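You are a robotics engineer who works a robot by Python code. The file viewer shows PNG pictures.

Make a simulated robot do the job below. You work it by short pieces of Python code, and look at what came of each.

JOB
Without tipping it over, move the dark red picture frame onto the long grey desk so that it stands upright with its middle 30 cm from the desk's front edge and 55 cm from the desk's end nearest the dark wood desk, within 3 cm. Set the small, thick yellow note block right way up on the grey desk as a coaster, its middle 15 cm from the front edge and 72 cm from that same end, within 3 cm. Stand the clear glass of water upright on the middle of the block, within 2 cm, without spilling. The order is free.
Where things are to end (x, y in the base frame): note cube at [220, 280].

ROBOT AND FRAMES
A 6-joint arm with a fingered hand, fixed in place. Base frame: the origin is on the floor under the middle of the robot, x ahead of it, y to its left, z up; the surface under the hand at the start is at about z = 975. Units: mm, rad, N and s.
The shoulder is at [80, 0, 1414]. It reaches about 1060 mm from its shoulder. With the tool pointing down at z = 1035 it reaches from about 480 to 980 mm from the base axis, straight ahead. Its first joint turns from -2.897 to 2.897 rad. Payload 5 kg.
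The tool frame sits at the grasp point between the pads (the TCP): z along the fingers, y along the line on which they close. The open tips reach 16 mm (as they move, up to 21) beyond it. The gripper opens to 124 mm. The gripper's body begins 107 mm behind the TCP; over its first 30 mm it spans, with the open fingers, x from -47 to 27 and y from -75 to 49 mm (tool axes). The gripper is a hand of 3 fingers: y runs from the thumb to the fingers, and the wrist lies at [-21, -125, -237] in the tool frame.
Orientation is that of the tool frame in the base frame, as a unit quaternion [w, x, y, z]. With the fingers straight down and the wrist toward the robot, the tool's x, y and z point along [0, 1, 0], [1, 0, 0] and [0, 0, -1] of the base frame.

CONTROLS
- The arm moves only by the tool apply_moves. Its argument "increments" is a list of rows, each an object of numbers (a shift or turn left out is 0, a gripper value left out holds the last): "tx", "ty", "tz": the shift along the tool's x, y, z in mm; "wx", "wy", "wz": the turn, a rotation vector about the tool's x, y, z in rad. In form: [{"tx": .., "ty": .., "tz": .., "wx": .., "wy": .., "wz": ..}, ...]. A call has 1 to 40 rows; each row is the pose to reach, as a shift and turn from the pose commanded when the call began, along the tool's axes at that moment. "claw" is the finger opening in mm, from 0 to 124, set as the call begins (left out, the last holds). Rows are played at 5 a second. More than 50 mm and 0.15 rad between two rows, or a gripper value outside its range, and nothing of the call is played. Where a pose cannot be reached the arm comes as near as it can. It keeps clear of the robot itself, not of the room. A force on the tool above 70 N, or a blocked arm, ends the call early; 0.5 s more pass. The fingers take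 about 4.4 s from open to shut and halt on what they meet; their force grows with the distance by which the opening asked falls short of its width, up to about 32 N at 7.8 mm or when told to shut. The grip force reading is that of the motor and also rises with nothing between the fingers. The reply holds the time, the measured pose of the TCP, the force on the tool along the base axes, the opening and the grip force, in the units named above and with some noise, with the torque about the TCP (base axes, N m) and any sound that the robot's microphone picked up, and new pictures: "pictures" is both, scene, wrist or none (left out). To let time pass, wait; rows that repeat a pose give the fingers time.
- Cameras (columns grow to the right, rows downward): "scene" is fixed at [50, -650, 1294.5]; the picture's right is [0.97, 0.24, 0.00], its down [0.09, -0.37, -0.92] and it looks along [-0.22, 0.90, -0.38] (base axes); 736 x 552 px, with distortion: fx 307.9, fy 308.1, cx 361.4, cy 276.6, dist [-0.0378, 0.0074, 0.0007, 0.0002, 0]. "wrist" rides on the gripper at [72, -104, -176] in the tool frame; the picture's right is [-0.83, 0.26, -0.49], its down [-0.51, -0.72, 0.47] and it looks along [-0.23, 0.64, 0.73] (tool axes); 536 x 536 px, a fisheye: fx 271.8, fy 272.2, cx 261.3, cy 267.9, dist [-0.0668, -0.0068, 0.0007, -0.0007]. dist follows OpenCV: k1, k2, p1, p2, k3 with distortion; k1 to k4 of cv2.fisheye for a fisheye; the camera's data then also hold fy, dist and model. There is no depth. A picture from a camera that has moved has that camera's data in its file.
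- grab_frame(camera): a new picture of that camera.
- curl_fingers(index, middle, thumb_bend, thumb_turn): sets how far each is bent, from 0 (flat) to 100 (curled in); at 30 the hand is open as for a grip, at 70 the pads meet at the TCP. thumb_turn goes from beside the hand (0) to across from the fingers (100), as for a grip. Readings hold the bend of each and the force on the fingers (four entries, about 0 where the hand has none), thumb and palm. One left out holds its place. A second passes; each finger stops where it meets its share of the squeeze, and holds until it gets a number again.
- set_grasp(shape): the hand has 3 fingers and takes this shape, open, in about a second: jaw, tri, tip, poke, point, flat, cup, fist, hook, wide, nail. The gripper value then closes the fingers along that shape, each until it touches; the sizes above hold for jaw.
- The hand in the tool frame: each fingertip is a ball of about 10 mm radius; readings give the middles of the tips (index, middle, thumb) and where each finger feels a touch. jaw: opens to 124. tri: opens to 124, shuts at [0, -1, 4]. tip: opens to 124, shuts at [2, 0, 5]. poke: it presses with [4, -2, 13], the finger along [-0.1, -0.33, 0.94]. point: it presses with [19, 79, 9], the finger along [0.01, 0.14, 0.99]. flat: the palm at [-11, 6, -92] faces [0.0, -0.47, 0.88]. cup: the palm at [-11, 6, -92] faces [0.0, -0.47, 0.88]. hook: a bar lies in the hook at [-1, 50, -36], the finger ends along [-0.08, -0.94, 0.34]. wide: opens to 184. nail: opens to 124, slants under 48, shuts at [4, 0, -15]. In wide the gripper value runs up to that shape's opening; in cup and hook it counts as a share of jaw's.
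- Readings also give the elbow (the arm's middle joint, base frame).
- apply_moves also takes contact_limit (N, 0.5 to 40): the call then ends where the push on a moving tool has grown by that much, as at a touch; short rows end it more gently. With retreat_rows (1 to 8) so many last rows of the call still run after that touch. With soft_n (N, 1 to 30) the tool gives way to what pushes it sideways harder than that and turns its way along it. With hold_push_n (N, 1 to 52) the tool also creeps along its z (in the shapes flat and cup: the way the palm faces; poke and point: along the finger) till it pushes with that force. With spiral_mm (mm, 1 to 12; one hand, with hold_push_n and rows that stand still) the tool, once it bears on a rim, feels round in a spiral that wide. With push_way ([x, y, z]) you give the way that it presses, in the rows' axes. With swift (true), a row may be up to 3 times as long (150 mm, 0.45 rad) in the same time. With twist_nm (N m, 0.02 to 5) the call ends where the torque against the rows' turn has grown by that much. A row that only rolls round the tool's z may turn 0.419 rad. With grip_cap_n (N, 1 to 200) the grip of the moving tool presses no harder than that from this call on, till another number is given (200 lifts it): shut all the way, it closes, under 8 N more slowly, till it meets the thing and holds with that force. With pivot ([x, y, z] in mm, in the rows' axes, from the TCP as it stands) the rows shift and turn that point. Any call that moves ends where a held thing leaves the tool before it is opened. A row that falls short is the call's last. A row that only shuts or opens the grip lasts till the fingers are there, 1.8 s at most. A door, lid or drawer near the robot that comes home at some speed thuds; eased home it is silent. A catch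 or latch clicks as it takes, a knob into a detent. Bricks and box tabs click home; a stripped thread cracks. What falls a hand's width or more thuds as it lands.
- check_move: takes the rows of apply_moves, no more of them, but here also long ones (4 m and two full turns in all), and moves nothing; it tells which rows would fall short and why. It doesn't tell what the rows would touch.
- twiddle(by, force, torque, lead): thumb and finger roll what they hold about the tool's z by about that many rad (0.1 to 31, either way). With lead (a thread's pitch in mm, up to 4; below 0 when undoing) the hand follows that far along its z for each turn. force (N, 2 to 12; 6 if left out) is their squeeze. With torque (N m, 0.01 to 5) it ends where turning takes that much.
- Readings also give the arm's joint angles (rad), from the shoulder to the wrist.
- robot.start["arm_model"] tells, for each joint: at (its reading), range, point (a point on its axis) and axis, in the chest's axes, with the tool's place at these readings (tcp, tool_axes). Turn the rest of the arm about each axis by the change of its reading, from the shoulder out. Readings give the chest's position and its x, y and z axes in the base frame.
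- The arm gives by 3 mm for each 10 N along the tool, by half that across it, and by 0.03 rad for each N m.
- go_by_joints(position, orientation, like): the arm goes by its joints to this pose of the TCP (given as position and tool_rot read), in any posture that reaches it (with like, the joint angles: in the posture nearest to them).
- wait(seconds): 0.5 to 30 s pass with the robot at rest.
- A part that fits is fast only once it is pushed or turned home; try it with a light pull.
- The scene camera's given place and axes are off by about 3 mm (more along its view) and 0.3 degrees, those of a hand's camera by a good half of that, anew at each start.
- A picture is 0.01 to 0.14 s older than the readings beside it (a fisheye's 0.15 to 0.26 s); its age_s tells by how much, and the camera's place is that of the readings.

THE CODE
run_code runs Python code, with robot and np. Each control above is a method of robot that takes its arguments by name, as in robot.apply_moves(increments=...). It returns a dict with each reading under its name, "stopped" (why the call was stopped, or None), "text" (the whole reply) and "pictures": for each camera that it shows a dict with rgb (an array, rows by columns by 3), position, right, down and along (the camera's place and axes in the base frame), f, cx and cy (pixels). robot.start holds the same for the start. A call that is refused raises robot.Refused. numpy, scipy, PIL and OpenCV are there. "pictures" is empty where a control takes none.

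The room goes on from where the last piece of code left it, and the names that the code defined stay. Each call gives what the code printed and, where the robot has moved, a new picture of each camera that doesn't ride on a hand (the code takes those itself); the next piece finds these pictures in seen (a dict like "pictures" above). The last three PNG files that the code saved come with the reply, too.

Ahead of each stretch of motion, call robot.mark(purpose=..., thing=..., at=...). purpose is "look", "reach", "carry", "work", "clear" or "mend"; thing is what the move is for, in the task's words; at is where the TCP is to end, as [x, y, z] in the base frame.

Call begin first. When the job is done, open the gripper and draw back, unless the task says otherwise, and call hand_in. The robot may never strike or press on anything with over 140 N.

Request:
begin()

```text
The code runs in /workdir/runs/start0.
time: 0.0
position: [414.5, 618.3, 1151.7]
tool_rot: [0.001, 0.707, 0.707, 0.0]
wrist_force: [-0.5, -0.6, 0.1]
torque: [0.01, -0.01, 0.0]
finger_gap: 123.9
gripper_force: 0.2
shape: jaw
bend: [30.0, 30.0, 30.0, 97.0]
finger forces: [0.0, 0.0, 0.0, 0.1, 0.0, 0.0]
fingertips: [[9.6, 70.9, 3.5], [-15.6, 72.6, 4.9], [0.1, -72.1, 1.9]]
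joint angles: [-1.232, 0.843, 0.0, 1.477, -0.667, -1.981, 0.852]
elbow: [192.4, 315.2, 1167.7]
chest position: [0.6, 0.6, 1412.8]
chest axes: [[1.0, 0.0, 0.0], [0.0, 1.0, -0.0001], [0.0, 0.0001, 1.0]]
at 0 s; pictures: scene
```

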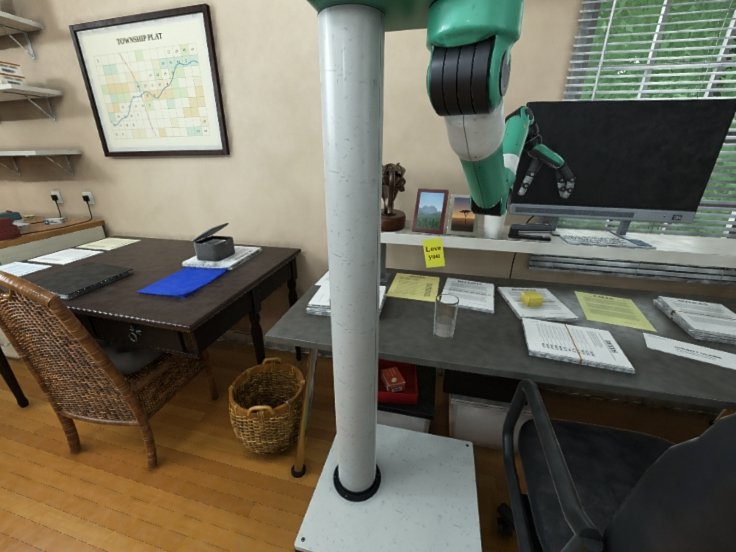

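```python
import numpy as np, cv2
from PIL import Image
print(robot.start.keys())
for k,v in robot.start.items():
    if k not in('pictures','text'): print(k,v)
s=robot.grab_frame(camera='scene'); w=robot.grab_frame(camera='wrist')
for r in (s,w):
    for c,p in r['pictures'].items():
        print(c,{k:v for k,v in p.items() if k!='rgb'})
S0=s['pictures']['scene'];W0=w['pictures']['wrist']
Image.fromarray(W0['rgb']).resize((1072,1072),Image.LANCZOS).save('w0.png')
Image.fromarray(S0['rgb'][130:420,250:736]).resize((486*3,290*3),Image.LANCZOS).save('s0.png')
```

```text
dict_keys(['stopped', 'text', 'time', 'position', 'tool_rot', 'wrist_force', 'torque', 'finger_gap', 'gripper_force', 'shape', 'bend', 'finger forces', 'fingertips', 'joint angles', 'elbow', 'chest position', 'chest axes', 'pictures', 'arm_model'])
stopped None
time 0.0
position [414.5, 618.3, 1151.7]
tool_rot [0.001, 0.707, 0.707, 0.0]
wrist_force [-0.5, -0.6, 0.1]
torque [0.01, -0.01, 0.0]
finger_gap 123.9
gripper_force 0.2
shape jaw
bend [30.0, 30.0, 30.0, 97.0]
finger forces [0.0, 0.0, 0.0, 0.1, 0.0, 0.0]
fingertips [[9.6, 70.9, 3.5], [-15.6, 72.6, 4.9], [0.1, -72.1, 1.9]]
joint angles [-1.232, 0.843, 0.0, 1.477, -0.667, -1.981, 0.852]
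elbow [192.4, 315.2, 1167.7]
chest position [0.6, 0.6, 1412.8]
chest axes [[1.0, 0.0, 0.0], [0.0, 1.0, -0.0001], [0.0, 0.0001, 1.0]]
arm_model {'at': [-1.23273, 0.84369, 0.0, 1.47655, -0.66724, -1.98008, 0.85224], 'range': [[-2.86234, 2.86234], [-1.15192, 2.16421], [0.0, 0.0], [0.03491, 2.56563], [-2.86234, 2.86234], [-2.00713, 0.95993], [-3.00197, 3.00197]], 'point': [[80.0, -0.1, 106.9], [80.0, -0.1, 0.2], [110.9, 87.6, -82.6], [191.6, 317.2, -246.0], [229.1, 424.0, -194.8], [289.9, 596.8, -24.3], [332.0, 596.8, -80.2]], 'axis': [[0.0, 0.0001, -1.0], [0.9434, -0.3317, 0.0], [0.0, 0.0, 0.0], [0.9434, -0.3317, 0.0], [0.2428, 0.6905, 0.6813], [0.6012, -0.6583, 0.453], [0.6018, 0.0, -0.7986]], 'slides': [False, False, False, False, False, False, False], 'tcp': [414.7, 618.2, -261.8], 'tool_axes': [[0.0001, 1.0, 0.0001], [1.0, -0.0001, 0.0], [0.0, 0.0001, -1.0]]}
scene {'position': array([  50. , -650. , 1294.5]), 'right': array([0.9705, 0.2409, 0.    ]), 'down': array([ 0.0923, -0.3718, -0.9237]), 'along': array([-0.2226,  0.8965, -0.3831]), 'f': 307.9, 'cx': 361.4, 'cy': 276.6, 'fy': 308.1, 'dist': array([-0.0378,  0.0074,  0.0007,  0.0002,  0.    ]), 'model': 'radial', 'age_s': 0.023}
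wrist {'position': array([ 310.2,  690.1, 1326.5]), 'right': array([ 0.2614, -0.8296,  0.4934]), 'down': array([-0.7213, -0.5076, -0.4712]), 'along': array([ 0.6413, -0.2327, -0.7311]), 'f': 271.8, 'cx': 261.3, 'cy': 267.9, 'fy': 272.2, 'dist': array([-0.0668, -0.0068,  0.0007, -0.0007]), 'model': 'fisheye', 'age_s': 0.234}
at 0 s; pictures: w0.png, s0.png
```

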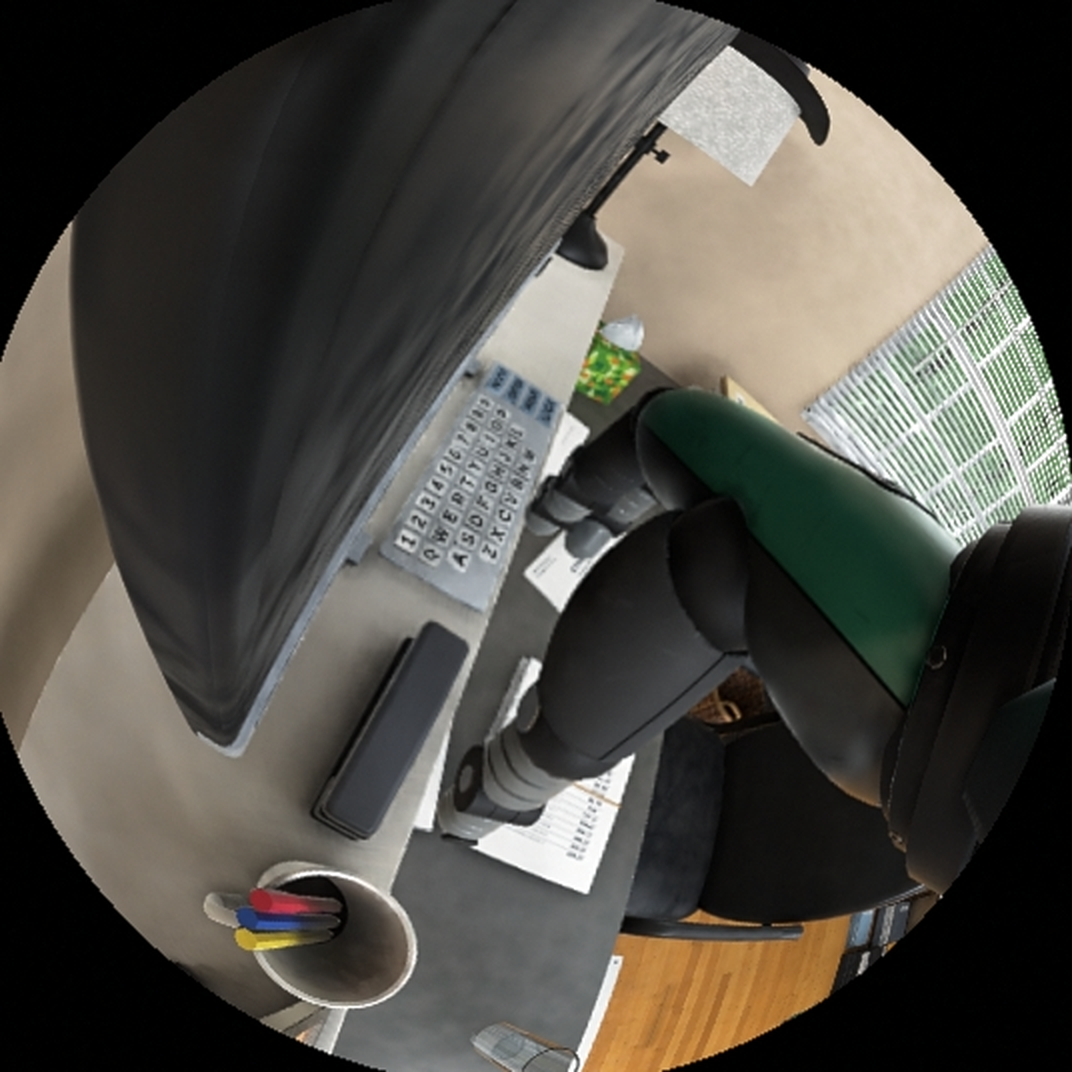

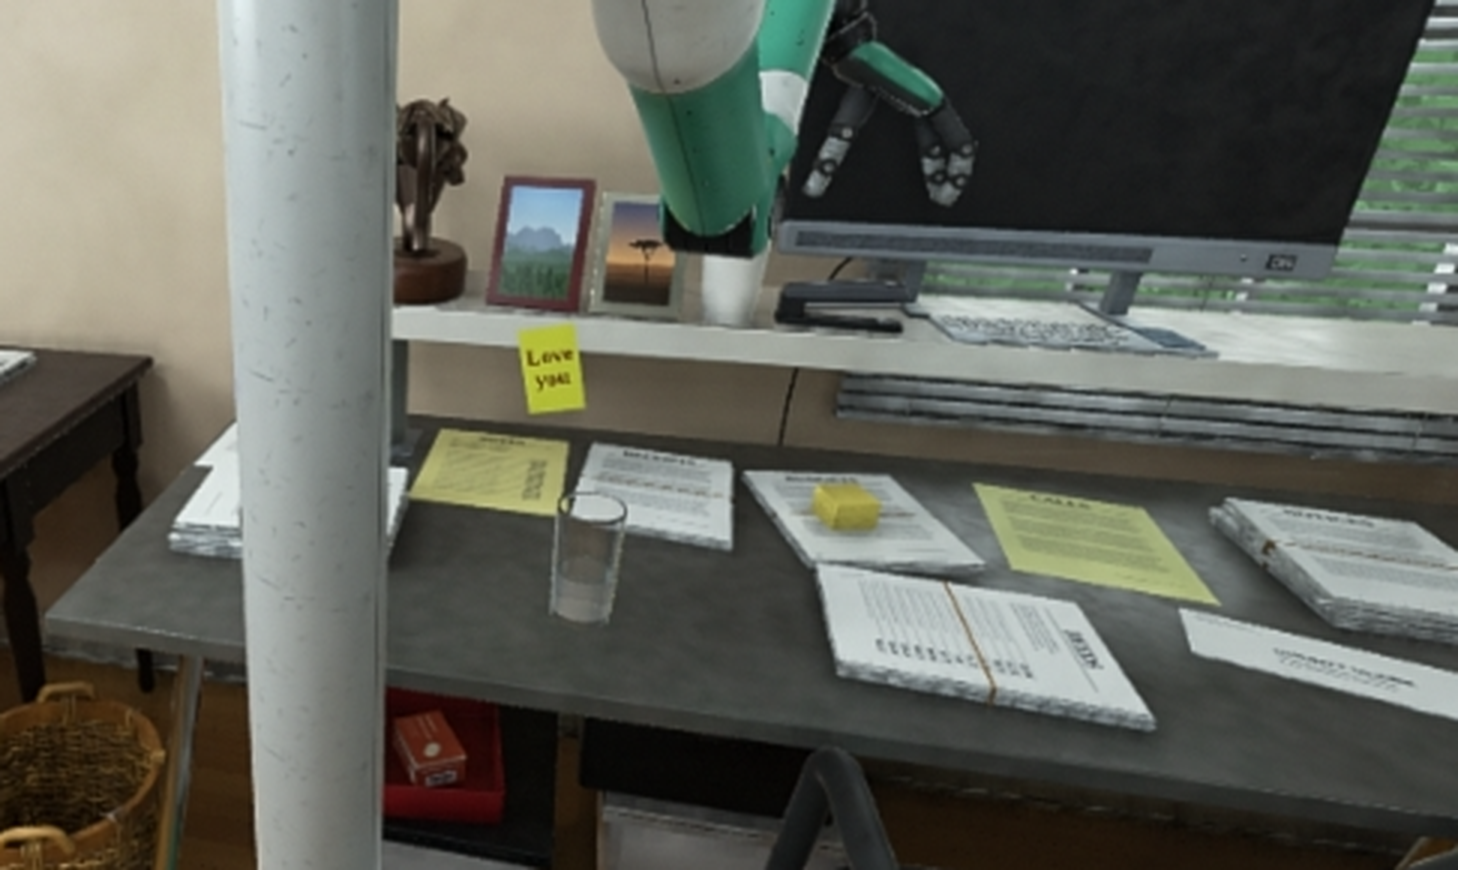

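```python
from scipy.spatial.transform import Rotation as Rot
from scipy.optimize import least_squares
np.set_printoptions(precision=3,suppress=True,linewidth=150)
def KD(p): return np.array([[p['f'],0,p['cx']],[0,p['fy'],p['cy']],[0,0,1.]]),np.array(p['dist'],float)
def RC(p): return np.array([p['right'],p['down'],p['along']],float).T
def ray(p,uv):
    K,D=KD(p); a=np.array(uv,float).reshape(-1,1,2)
    n=(cv2.fisheye.undistortPoints(a,K,D) if p['model']=='fisheye' else cv2.undistortPointsIter(a,K,D,None,None,(3,50,1e-9))).reshape(-1,2)
    d=np.c_[n,np.ones(len(n))]@RC(p).T
    d/=np.linalg.norm(d,axis=1)[:,None]
    return d[0] if np.ndim(uv)==1 else d
def proj(p,X):
    K,D=KD(p); c=(np.array(X,float).reshape(-1,3)-p['position'])@RC(p)
    if p['model']=='fisheye':
        r=np.hypot(c[:,0],c[:,1]); th=np.arctan2(r,c[:,2]); td=th*(1+D[0]*th**2+D[1]*th**4+D[2]*th**6+D[3]*th**8)
        u=np.c_[K[0,0]*td*c[:,0]/r+K[0,2],K[1,1]*td*c[:,1]/r+K[1,2]]
    else: u=cv2.projectPoints(c,np.zeros(3),np.zeros(3),K,D)[0].reshape(-1,2)
    return u[0] if np.ndim(X)==1 else u
def hit(p,uv,val,ax=2):
    d=ray(p,uv); return p['position']+d*(val-p['position'][ax])/d[ax]
def tri(obs):
    A=np.zeros((3,3));b=np.zeros(3)
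    for p,uv in obs:
        d=ray(p,uv);M=np.eye(3)-np.outer(d,d);A+=M;b+=M@p['position']
    X=np.linalg.solve(A,b)
    r=least_squares(lambda X:np.concatenate([proj(p,X)-np.array(uv) for p,uv in obs]),X)
    return r.x,r.fun
def avg(cam,n=8):
    fr=[robot.grab_frame(camera=cam)['pictures'][cam] for i in range(n)]
    p=dict(fr[-1]);p['rgb']=np.mean([f['rgb'].astype(float) for f in fr],0).round().astype(np.uint8)
    p['position']=np.mean([f['position'] for f in fr],0)
    return p
def crop(p,x0,y0,x1,y1,name,sc=None,pts=None,gam=1.0,step=10,lines=None):
    sc=sc or int(1200/max(x1-x0,y1-y0))
    im=p['rgb'][y0:y1,x0:x1]
    im=(255*(im/255.)**gam).astype(np.uint8)
    im=cv2.resize(im,None,fx=sc,fy=sc,interpolation=cv2.INTER_CUBIC)
    f=lambda u:(int(round((u[0]-x0+.5)*sc-.5)),int(round((u[1]-y0+.5)*sc-.5)))
    for x in range(-(-x0//step)*step,x1,step):
        X=f((x,0))[0];cv2.line(im,(X,0),(X,10),(0,255,255),1);cv2.putText(im,str(x),(X-12,22),0,.4,(0,255,255),1)
    for y in range(-(-y0//step)*step,y1,step):
        Y=f((0,y))[1];cv2.line(im,(0,Y),(10,Y),(0,255,255),1);cv2.putText(im,str(y),(12,Y+4),0,.4,(0,255,255),1)
    if pts is not None:
        for u in proj(p,np.array(pts).reshape(-1,3)): cv2.circle(im,f(u),2,(255,0,255),-1)
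    if lines is not None:
        for L in lines:
            L=np.array(L,float)
            P=np.concatenate([np.linspace(a,b,8) for a,b in zip(L[:-1],L[1:])])
            cv2.polylines(im,[np.array([f(u) for u in proj(p,P)],np.int32)],False,(255,0,255),1)
    Image.fromarray(im).save(name); print(name,'origin',x0,y0,'scale',sc)
    return lambda X,Y:np.array([(X+.5)/sc-.5+x0,(Y+.5)/sc-.5+y0])
S0=avg('scene',12);W0=avg('wrist',8)
c1=crop(S0,400,175,500,250,'a.png',12)
c2=crop(S0,420,275,560,345,'b.png',10)
c3=crop(W0,100,400,320,536,'c.png',6)
```

```text
a.png origin 400 175 scale 12
b.png origin 420 275 scale 10
c.png origin 100 400 scale 6
at 0 s; pictures: a.png, b.png, c.png
```

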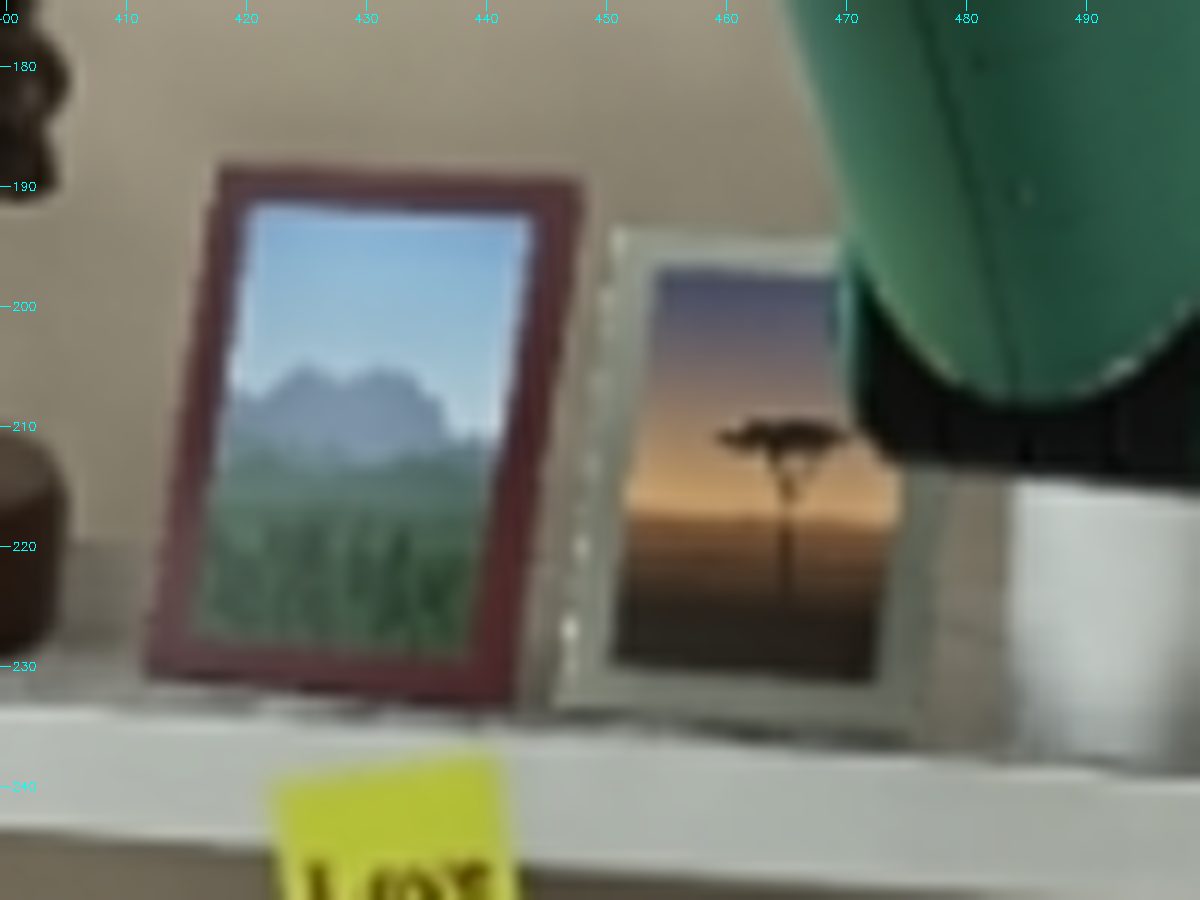

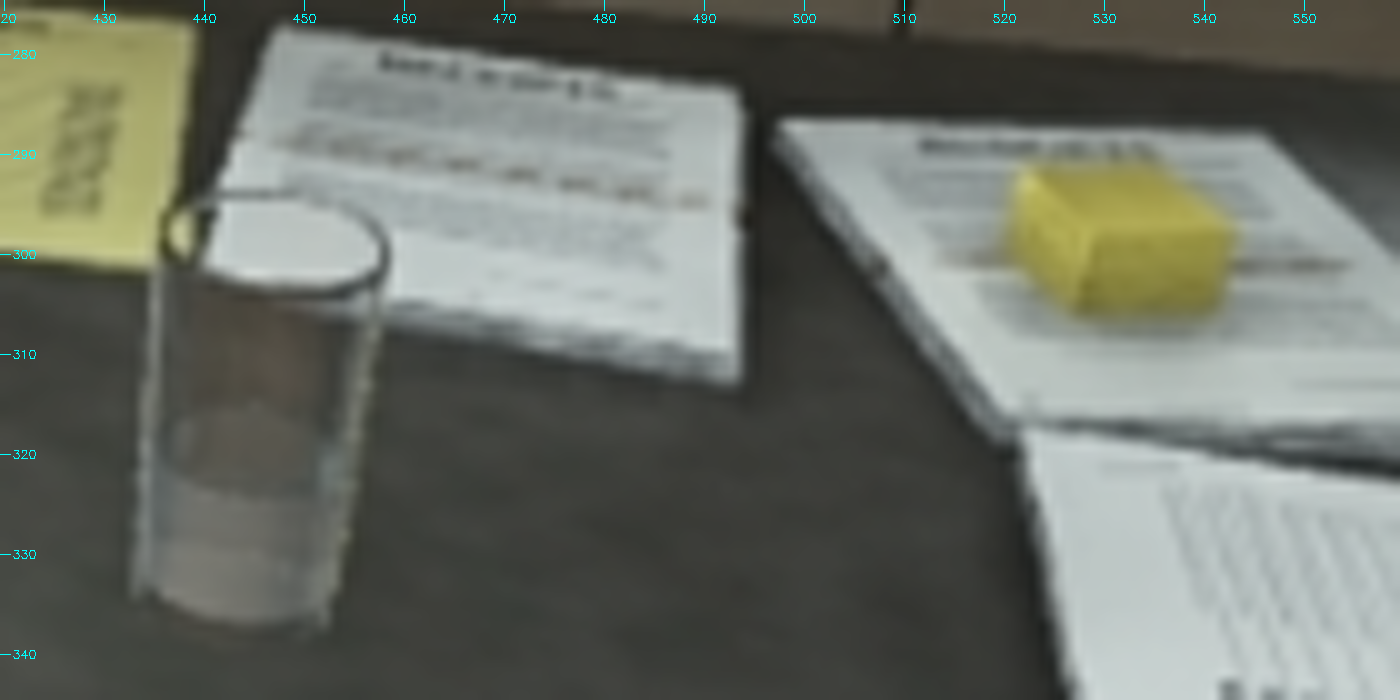

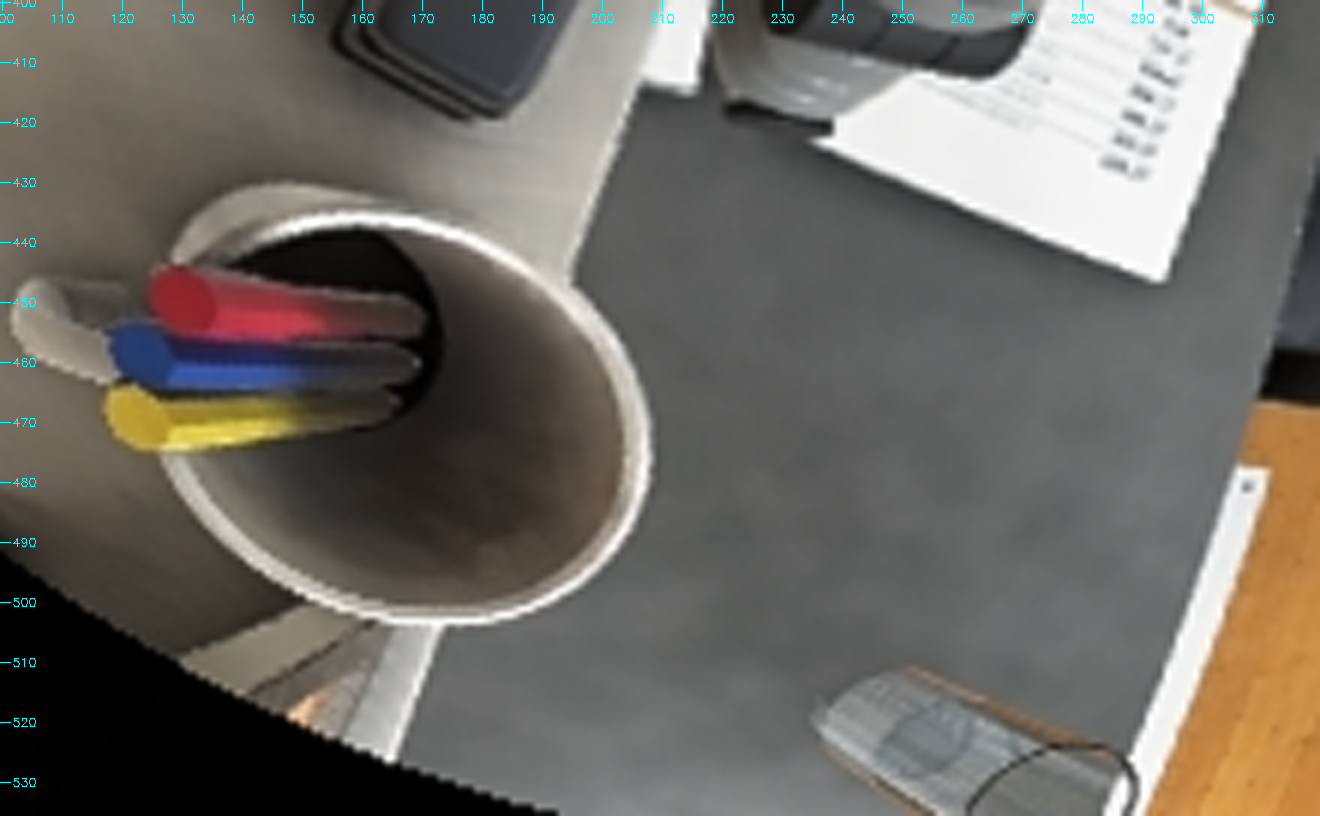

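```python
print('paper corner',tri([(W0,c3(1166,282)),(S0,(528.7,349.5))]))
print('glass rim',tri([(W0,c3(1052,803)),(S0,c2(274,242))]))
print('glass base',tri([(W0,c3(875,712)),(S0,c2(235,585))]))
for z in (730,740,750,760):
    print(z,'corner',hit(S0,(264.5,335.3),z),'edge',hit(S0,(383,354),z),hit(S0,(700,396),z),'wrist edge',hit(W0,c3(1270,370),z),hit(W0,c3(1150,680),z))
for n,q in dict(bl=(143,677),br=(515,707),f2l=(553,708),f2r=(915,735),sh1=(0,708),sh2=(1190,780)).items(): print(n,hit(S0,c1(*q),975))
print('shelf edge wrist',hit(W0,c3(630,110),975),hit(W0,c3(420,690),975),hit(W0,(300,160),975))
def top(p,z,x0,x1,y0,y1,name,res=1.0):
    xs=np.arange(x0,x1,res);ys=np.arange(y1,y0,-res)
    X,Y=np.meshgrid(xs,ys);u=proj(p,np.c_[X.ravel(),Y.ravel(),np.full(X.size,z)]).astype(np.float32)
    im=cv2.remap(p['rgb'],u[:,0].reshape(X.shape),u[:,1].reshape(X.shape),cv2.INTER_CUBIC)
    st=100 if x1-x0>500 else 20
    for x in range(-(-x0//st)*st,x1,st):
        cv2.putText(im,str(x),(int((x-x0)/res)-10,12),0,.4,(0,255,255),1)
        for y in range(-(-y0//st)*st,y1,st):
            cv2.circle(im,(int((x-x0)/res),int((y1-y)/res)),1,(255,0,0),-1)
            cv2.putText(im,str(y),(2,int((y1-y)/res)+4),0,.4,(0,255,255),1)
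    Image.fromarray(im).save(name)
top(S0,750,-600,900,0,1000,'a.png',1.2)
top(W0,975,0,900,400,1000,'b.png',.8)
```

```text
paper corner (array([365.798, 242.698, 720.677]), array([ 0.113, -0.241, -0.256,  0.013]))
glass rim (array([105.817, 299.882, 838.427]), array([-0.024,  0.166,  0.151,  0.067]))
glass base (array([106.576, 304.076, 703.284]), array([-0.019,  0.071,  0.064,  0.025]))
730 corner [-466.134  105.366  730.   ] edge [-70.261 101.781 730.   ] [741.574 115.084 730.   ] wrist edge [329.092 176.579 730.   ] [145.81  186.838 730.   ]
740 corner [-456.99    91.985  740.   ] edge [-68.13   88.463 740.   ] [729.323 101.531 740.   ] wrist edge [328.775 185.188 740.   ] [148.566 195.275 740.   ]
750 corner [-447.847   78.604  750.   ] edge [-66.     75.145 750.   ] [717.072  87.978 750.   ] wrist edge [328.458 193.797 750.   ] [151.322 203.712 750.   ]
760 corner [-438.704   65.223  760.   ] edge [-63.87   61.828 760.   ] [704.821  74.424 760.   ] wrist edge [328.142 202.406 760.   ] [154.078 212.149 760.   ]
bl [-51.604 637.203 975.   ]
br [ 76.215 627.2   975.   ]
f2l [ 88.909 629.121 975.   ]
f2r [206.997 623.498 975.   ]
sh1 [-94.933 581.723 975.   ]
sh2 [288.603 587.892 975.   ]
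shelf edge wrist [344.026 581.354 975.   ] [172.545 581.343 975.   ] [1076.889  579.291  975.   ]
at 0 s; pictures: a.png, b.png
```

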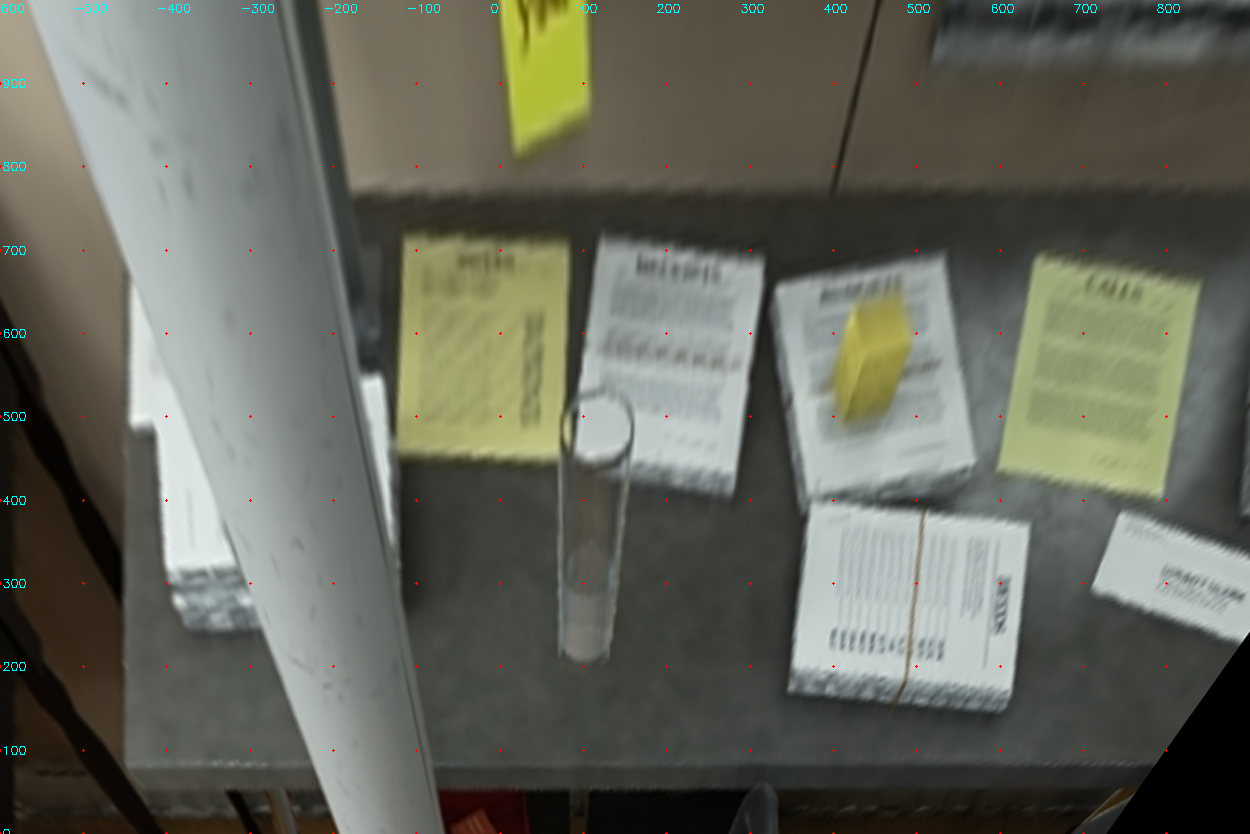

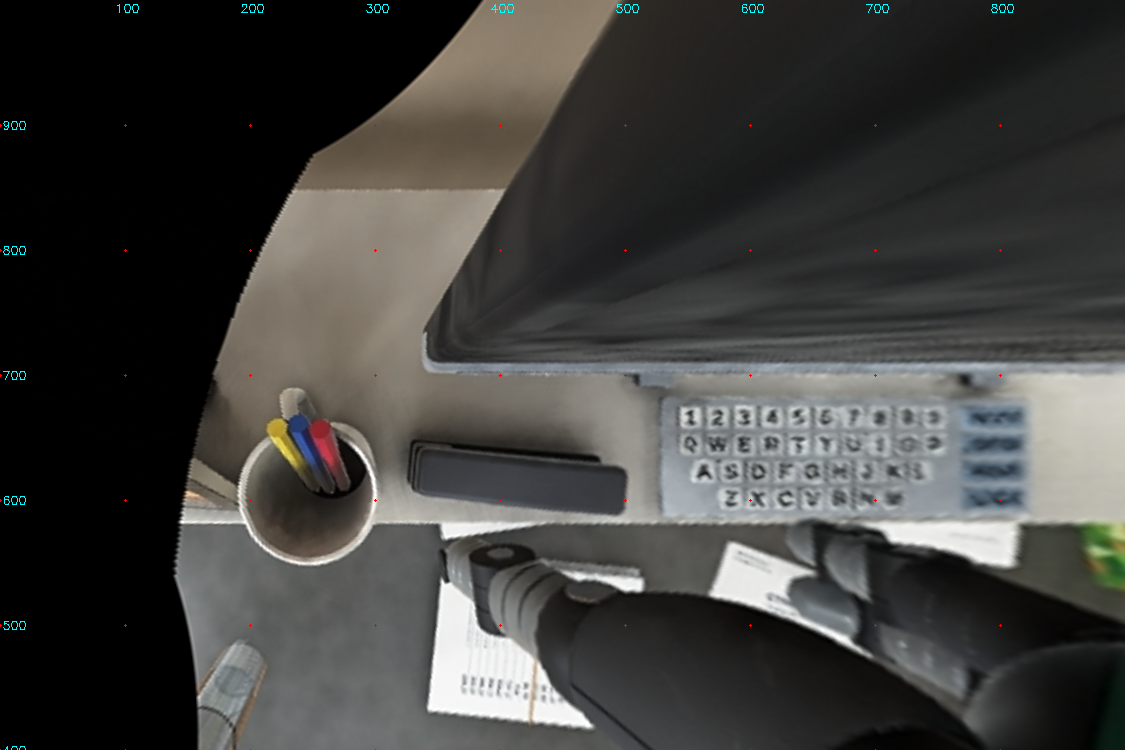

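```python
c1=crop(S0,250,290,400,380,'a.png',9,gam=.7)
c2=crop(S0,380,320,660,420,'b.png',5,gam=.7,step=20)
top(W0,698,0,900,0,700,'c.png',.8)
```

```text
a.png origin 250 290 scale 9
b.png origin 380 320 scale 5
at 0 s; pictures: a.png, b.png, c.png
```

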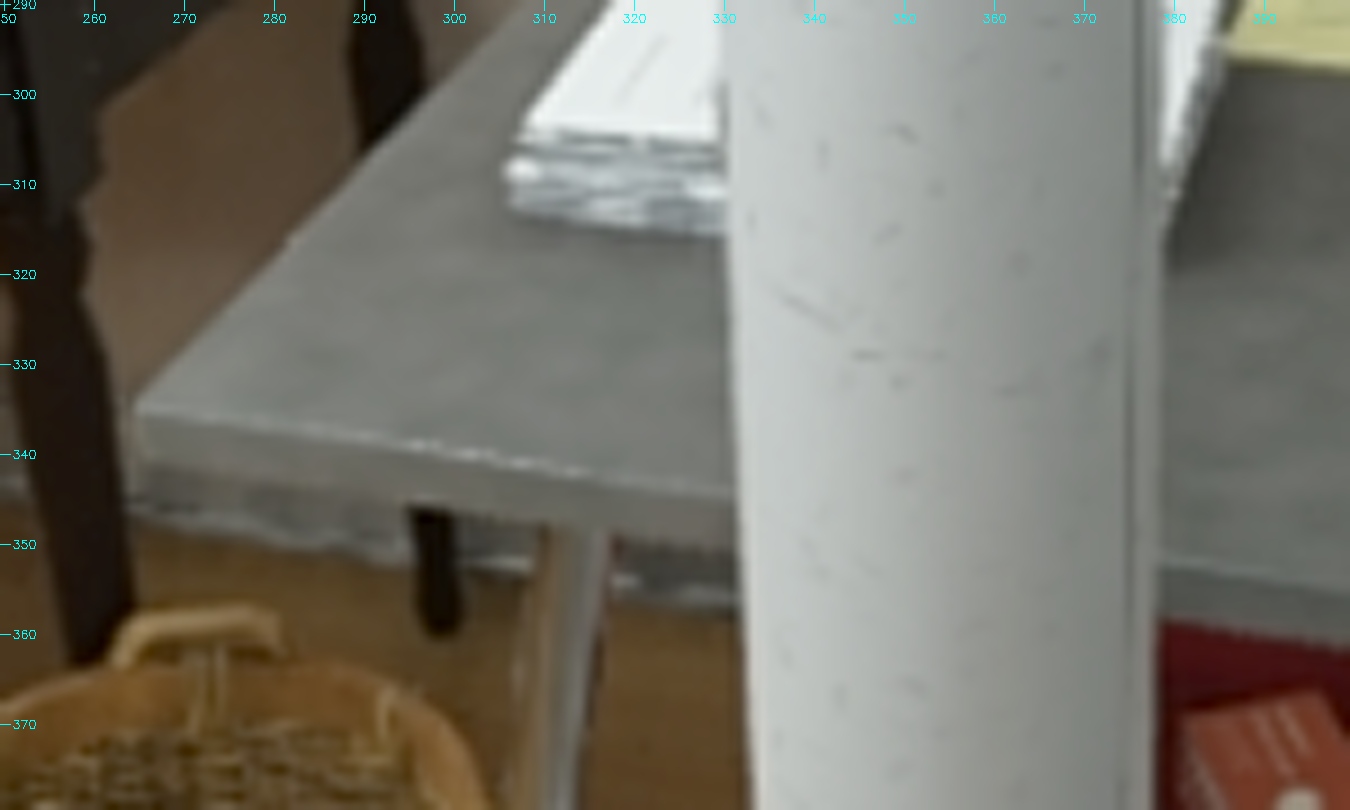

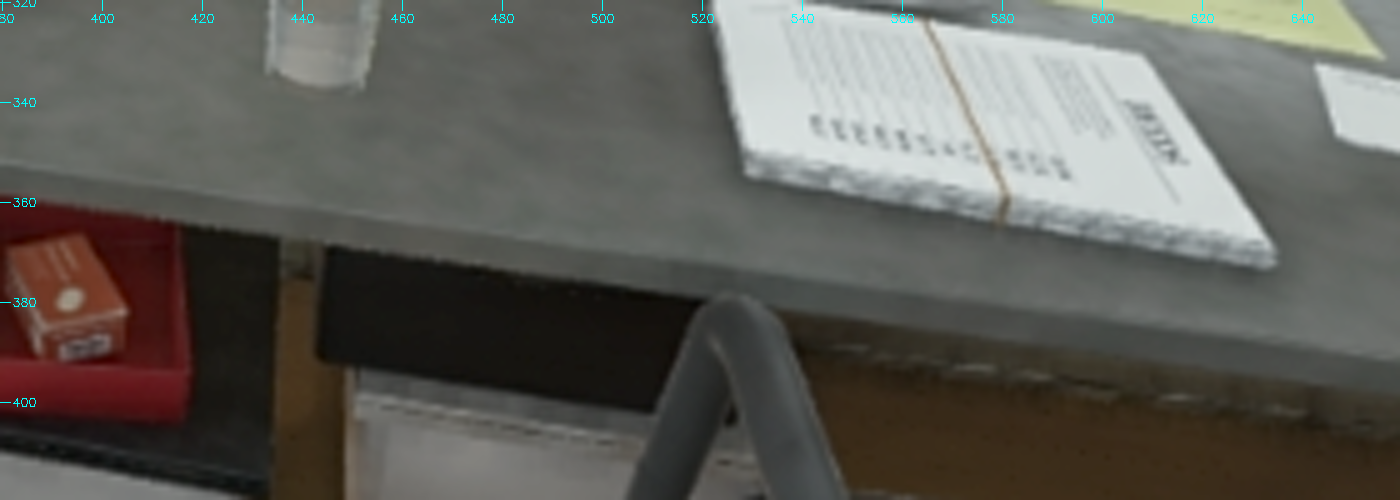

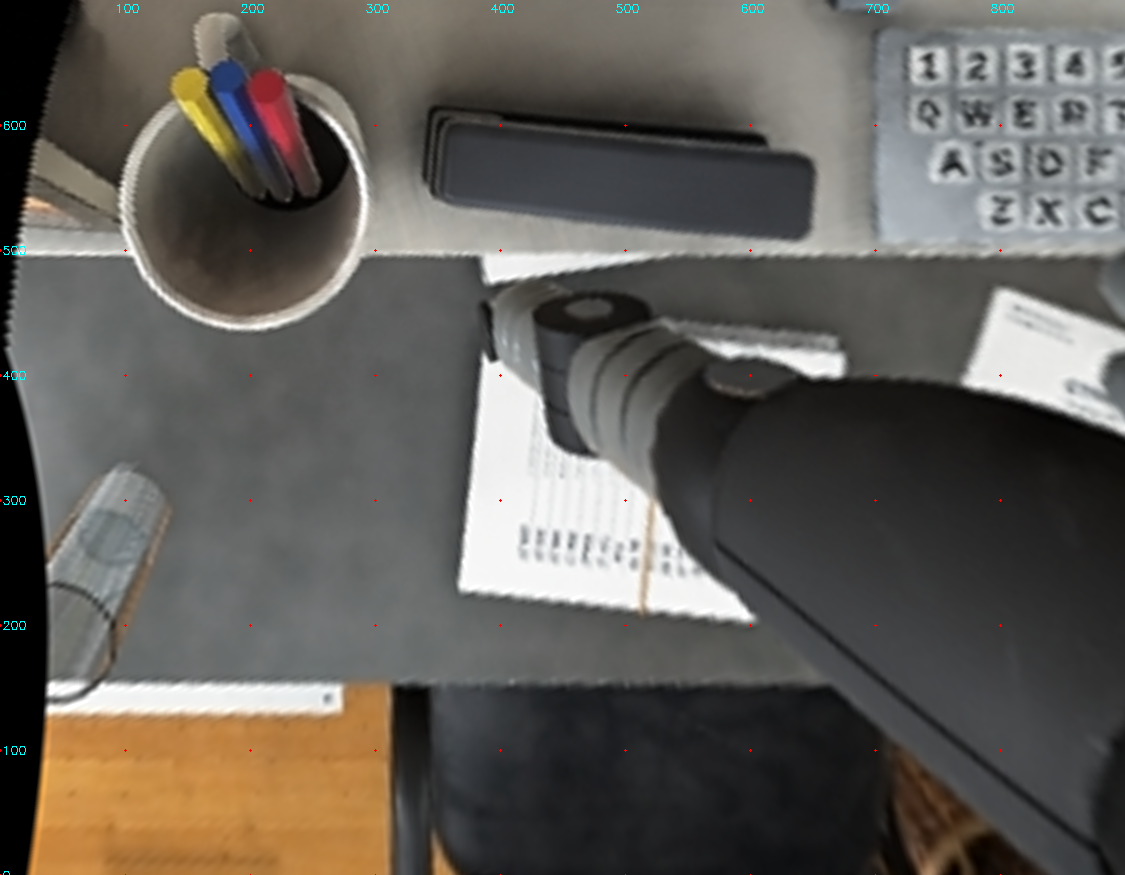

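```python
for z in (690,695,700):
    print(z,[hit(S0,c1(*q),z) for q in [(133,408),(530,463),(365,155),(1200,560)]],[hit(S0,c2(*q),z) for q in [(400,218),(900,289),(1350,353)]])
c=lambda X,Y:np.array([(X+.5)/10-.5+420,(Y+.5)/10-.5+275])
print('stack bottom',hit(S0,c(1000,443),698),'recpt',hit(S0,c(740,385),698),hit(S0,c(385,330),698),'yellow',hit(S0,c(150,270),698),hit(S0,(386,296.5),698))
for z in (750,755,760):
    print(z,[hit(S0,c(*q),z) for q in [(1018,168),(1155,163),(1237,230),(1092,234)]])
for z in (710,715,720):
    print(z,[hit(S0,c(*q),z) for q in [(1008,245),(1076,318),(1220,314)]])
c=lambda X,Y:np.array([(X+.5)/12-.5+400,(Y+.5)/12-.5+175])
def framepts(q):
    x,y,yaw,lean,w,h=q
    u=np.array([np.cos(yaw),np.sin(yaw),0]);b=np.array([-np.sin(yaw),np.cos(yaw),0]);up=b*np.sin(lean)+np.array([0,0,np.cos(lean)])
    o=np.array([x,y,976]);return np.array([o-u*w/2,o+u*w/2,o+u*w/2+up*h,o-u*w/2+up*h])
FS=np.array([c(143,677),c(515,707),c(585,180),c(218,163)])
r=least_squares(lambda q:(proj(S0,framepts(q))-FS).ravel(),[10,630,0,.2,130,180]);print(r.x,r.fun);print(framepts(r.x))
top(S0,698,-600,900,0,1000,'a.png',1.2)
crop(S0,300,0,600,260,'b.png',4,step=20)
```

```text
690 [array([-504.636,  161.083,  690.   ]), array([-338.538,  164.648,  690.   ]), array([-509.887,  376.042,  690.   ]), array([-81.221, 166.503, 690.   ])] [array([157.811, 165.139, 690.   ]), array([438.67 , 164.926, 690.   ]), array([667.665, 163.747, 690.   ])]
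695 [array([-500.049,  154.375,  695.   ]), array([-335.324,  157.909,  695.   ]), array([-505.256,  367.556,  695.   ]), array([-80.136, 159.749, 695.   ])] [array([156.92 , 158.397, 695.   ]), array([435.455, 158.185, 695.   ]), array([662.556, 157.016, 695.   ])]
700 [array([-495.461,  147.666,  700.   ]), array([-332.111,  151.171,  700.   ]), array([-500.625,  359.069,  700.   ]), array([-79.05 , 152.996, 700.   ])] [array([156.028, 151.654, 700.   ]), array([432.24 , 151.445, 700.   ]), array([657.447, 150.285, 700.   ])]
stack bottom [392.794 482.692 698.   ] recpt [301.416 507.113 698.   ] [165.844 521.199 698.   ] yellow [ 70.76  552.966 698.   ] [-137.367  551.342  698.   ]
750 [array([420.401, 629.776, 750.   ]), array([478.381, 649.084, 750.   ]), array([493.981, 587.941, 750.   ]), array([435.523, 569.988, 750.   ])]
755 [array([416.999, 618.025, 755.   ]), array([474.447, 637.155, 755.   ]), array([489.904, 576.573, 755.   ]), array([431.982, 558.785, 755.   ])]
760 [array([413.598, 606.273, 760.   ]), array([470.513, 625.226, 760.   ]), array([485.827, 565.205, 760.   ]), array([428.442, 547.582, 760.   ])]
710 [array([425.92 , 639.584, 710.   ]), array([438.376, 574.93 , 710.   ]), array([497.213, 592.711, 710.   ])]
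715 [array([422.704, 628.552, 715.   ]), array([435.053, 564.451, 715.   ]), array([493.387, 582.081, 715.   ])]
720 [array([419.488, 617.521, 720.   ]), array([431.731, 553.973, 720.   ]), array([489.562, 571.45 , 720.   ])]
[ 12.512 628.295  -0.084   0.524 127.894 190.528] [ 0.003 -0.023 -0.004  0.022  0.005 -0.059 -0.004  0.06 ]
[[ -51.209  633.665  976.   ]
 [  76.234  622.924  976.   ]
 [  84.236  717.878 1140.987]
 [ -43.206  728.618 1140.987]]
b.png origin 300 0 scale 4
at 0 s; pictures: a.png, b.png
```

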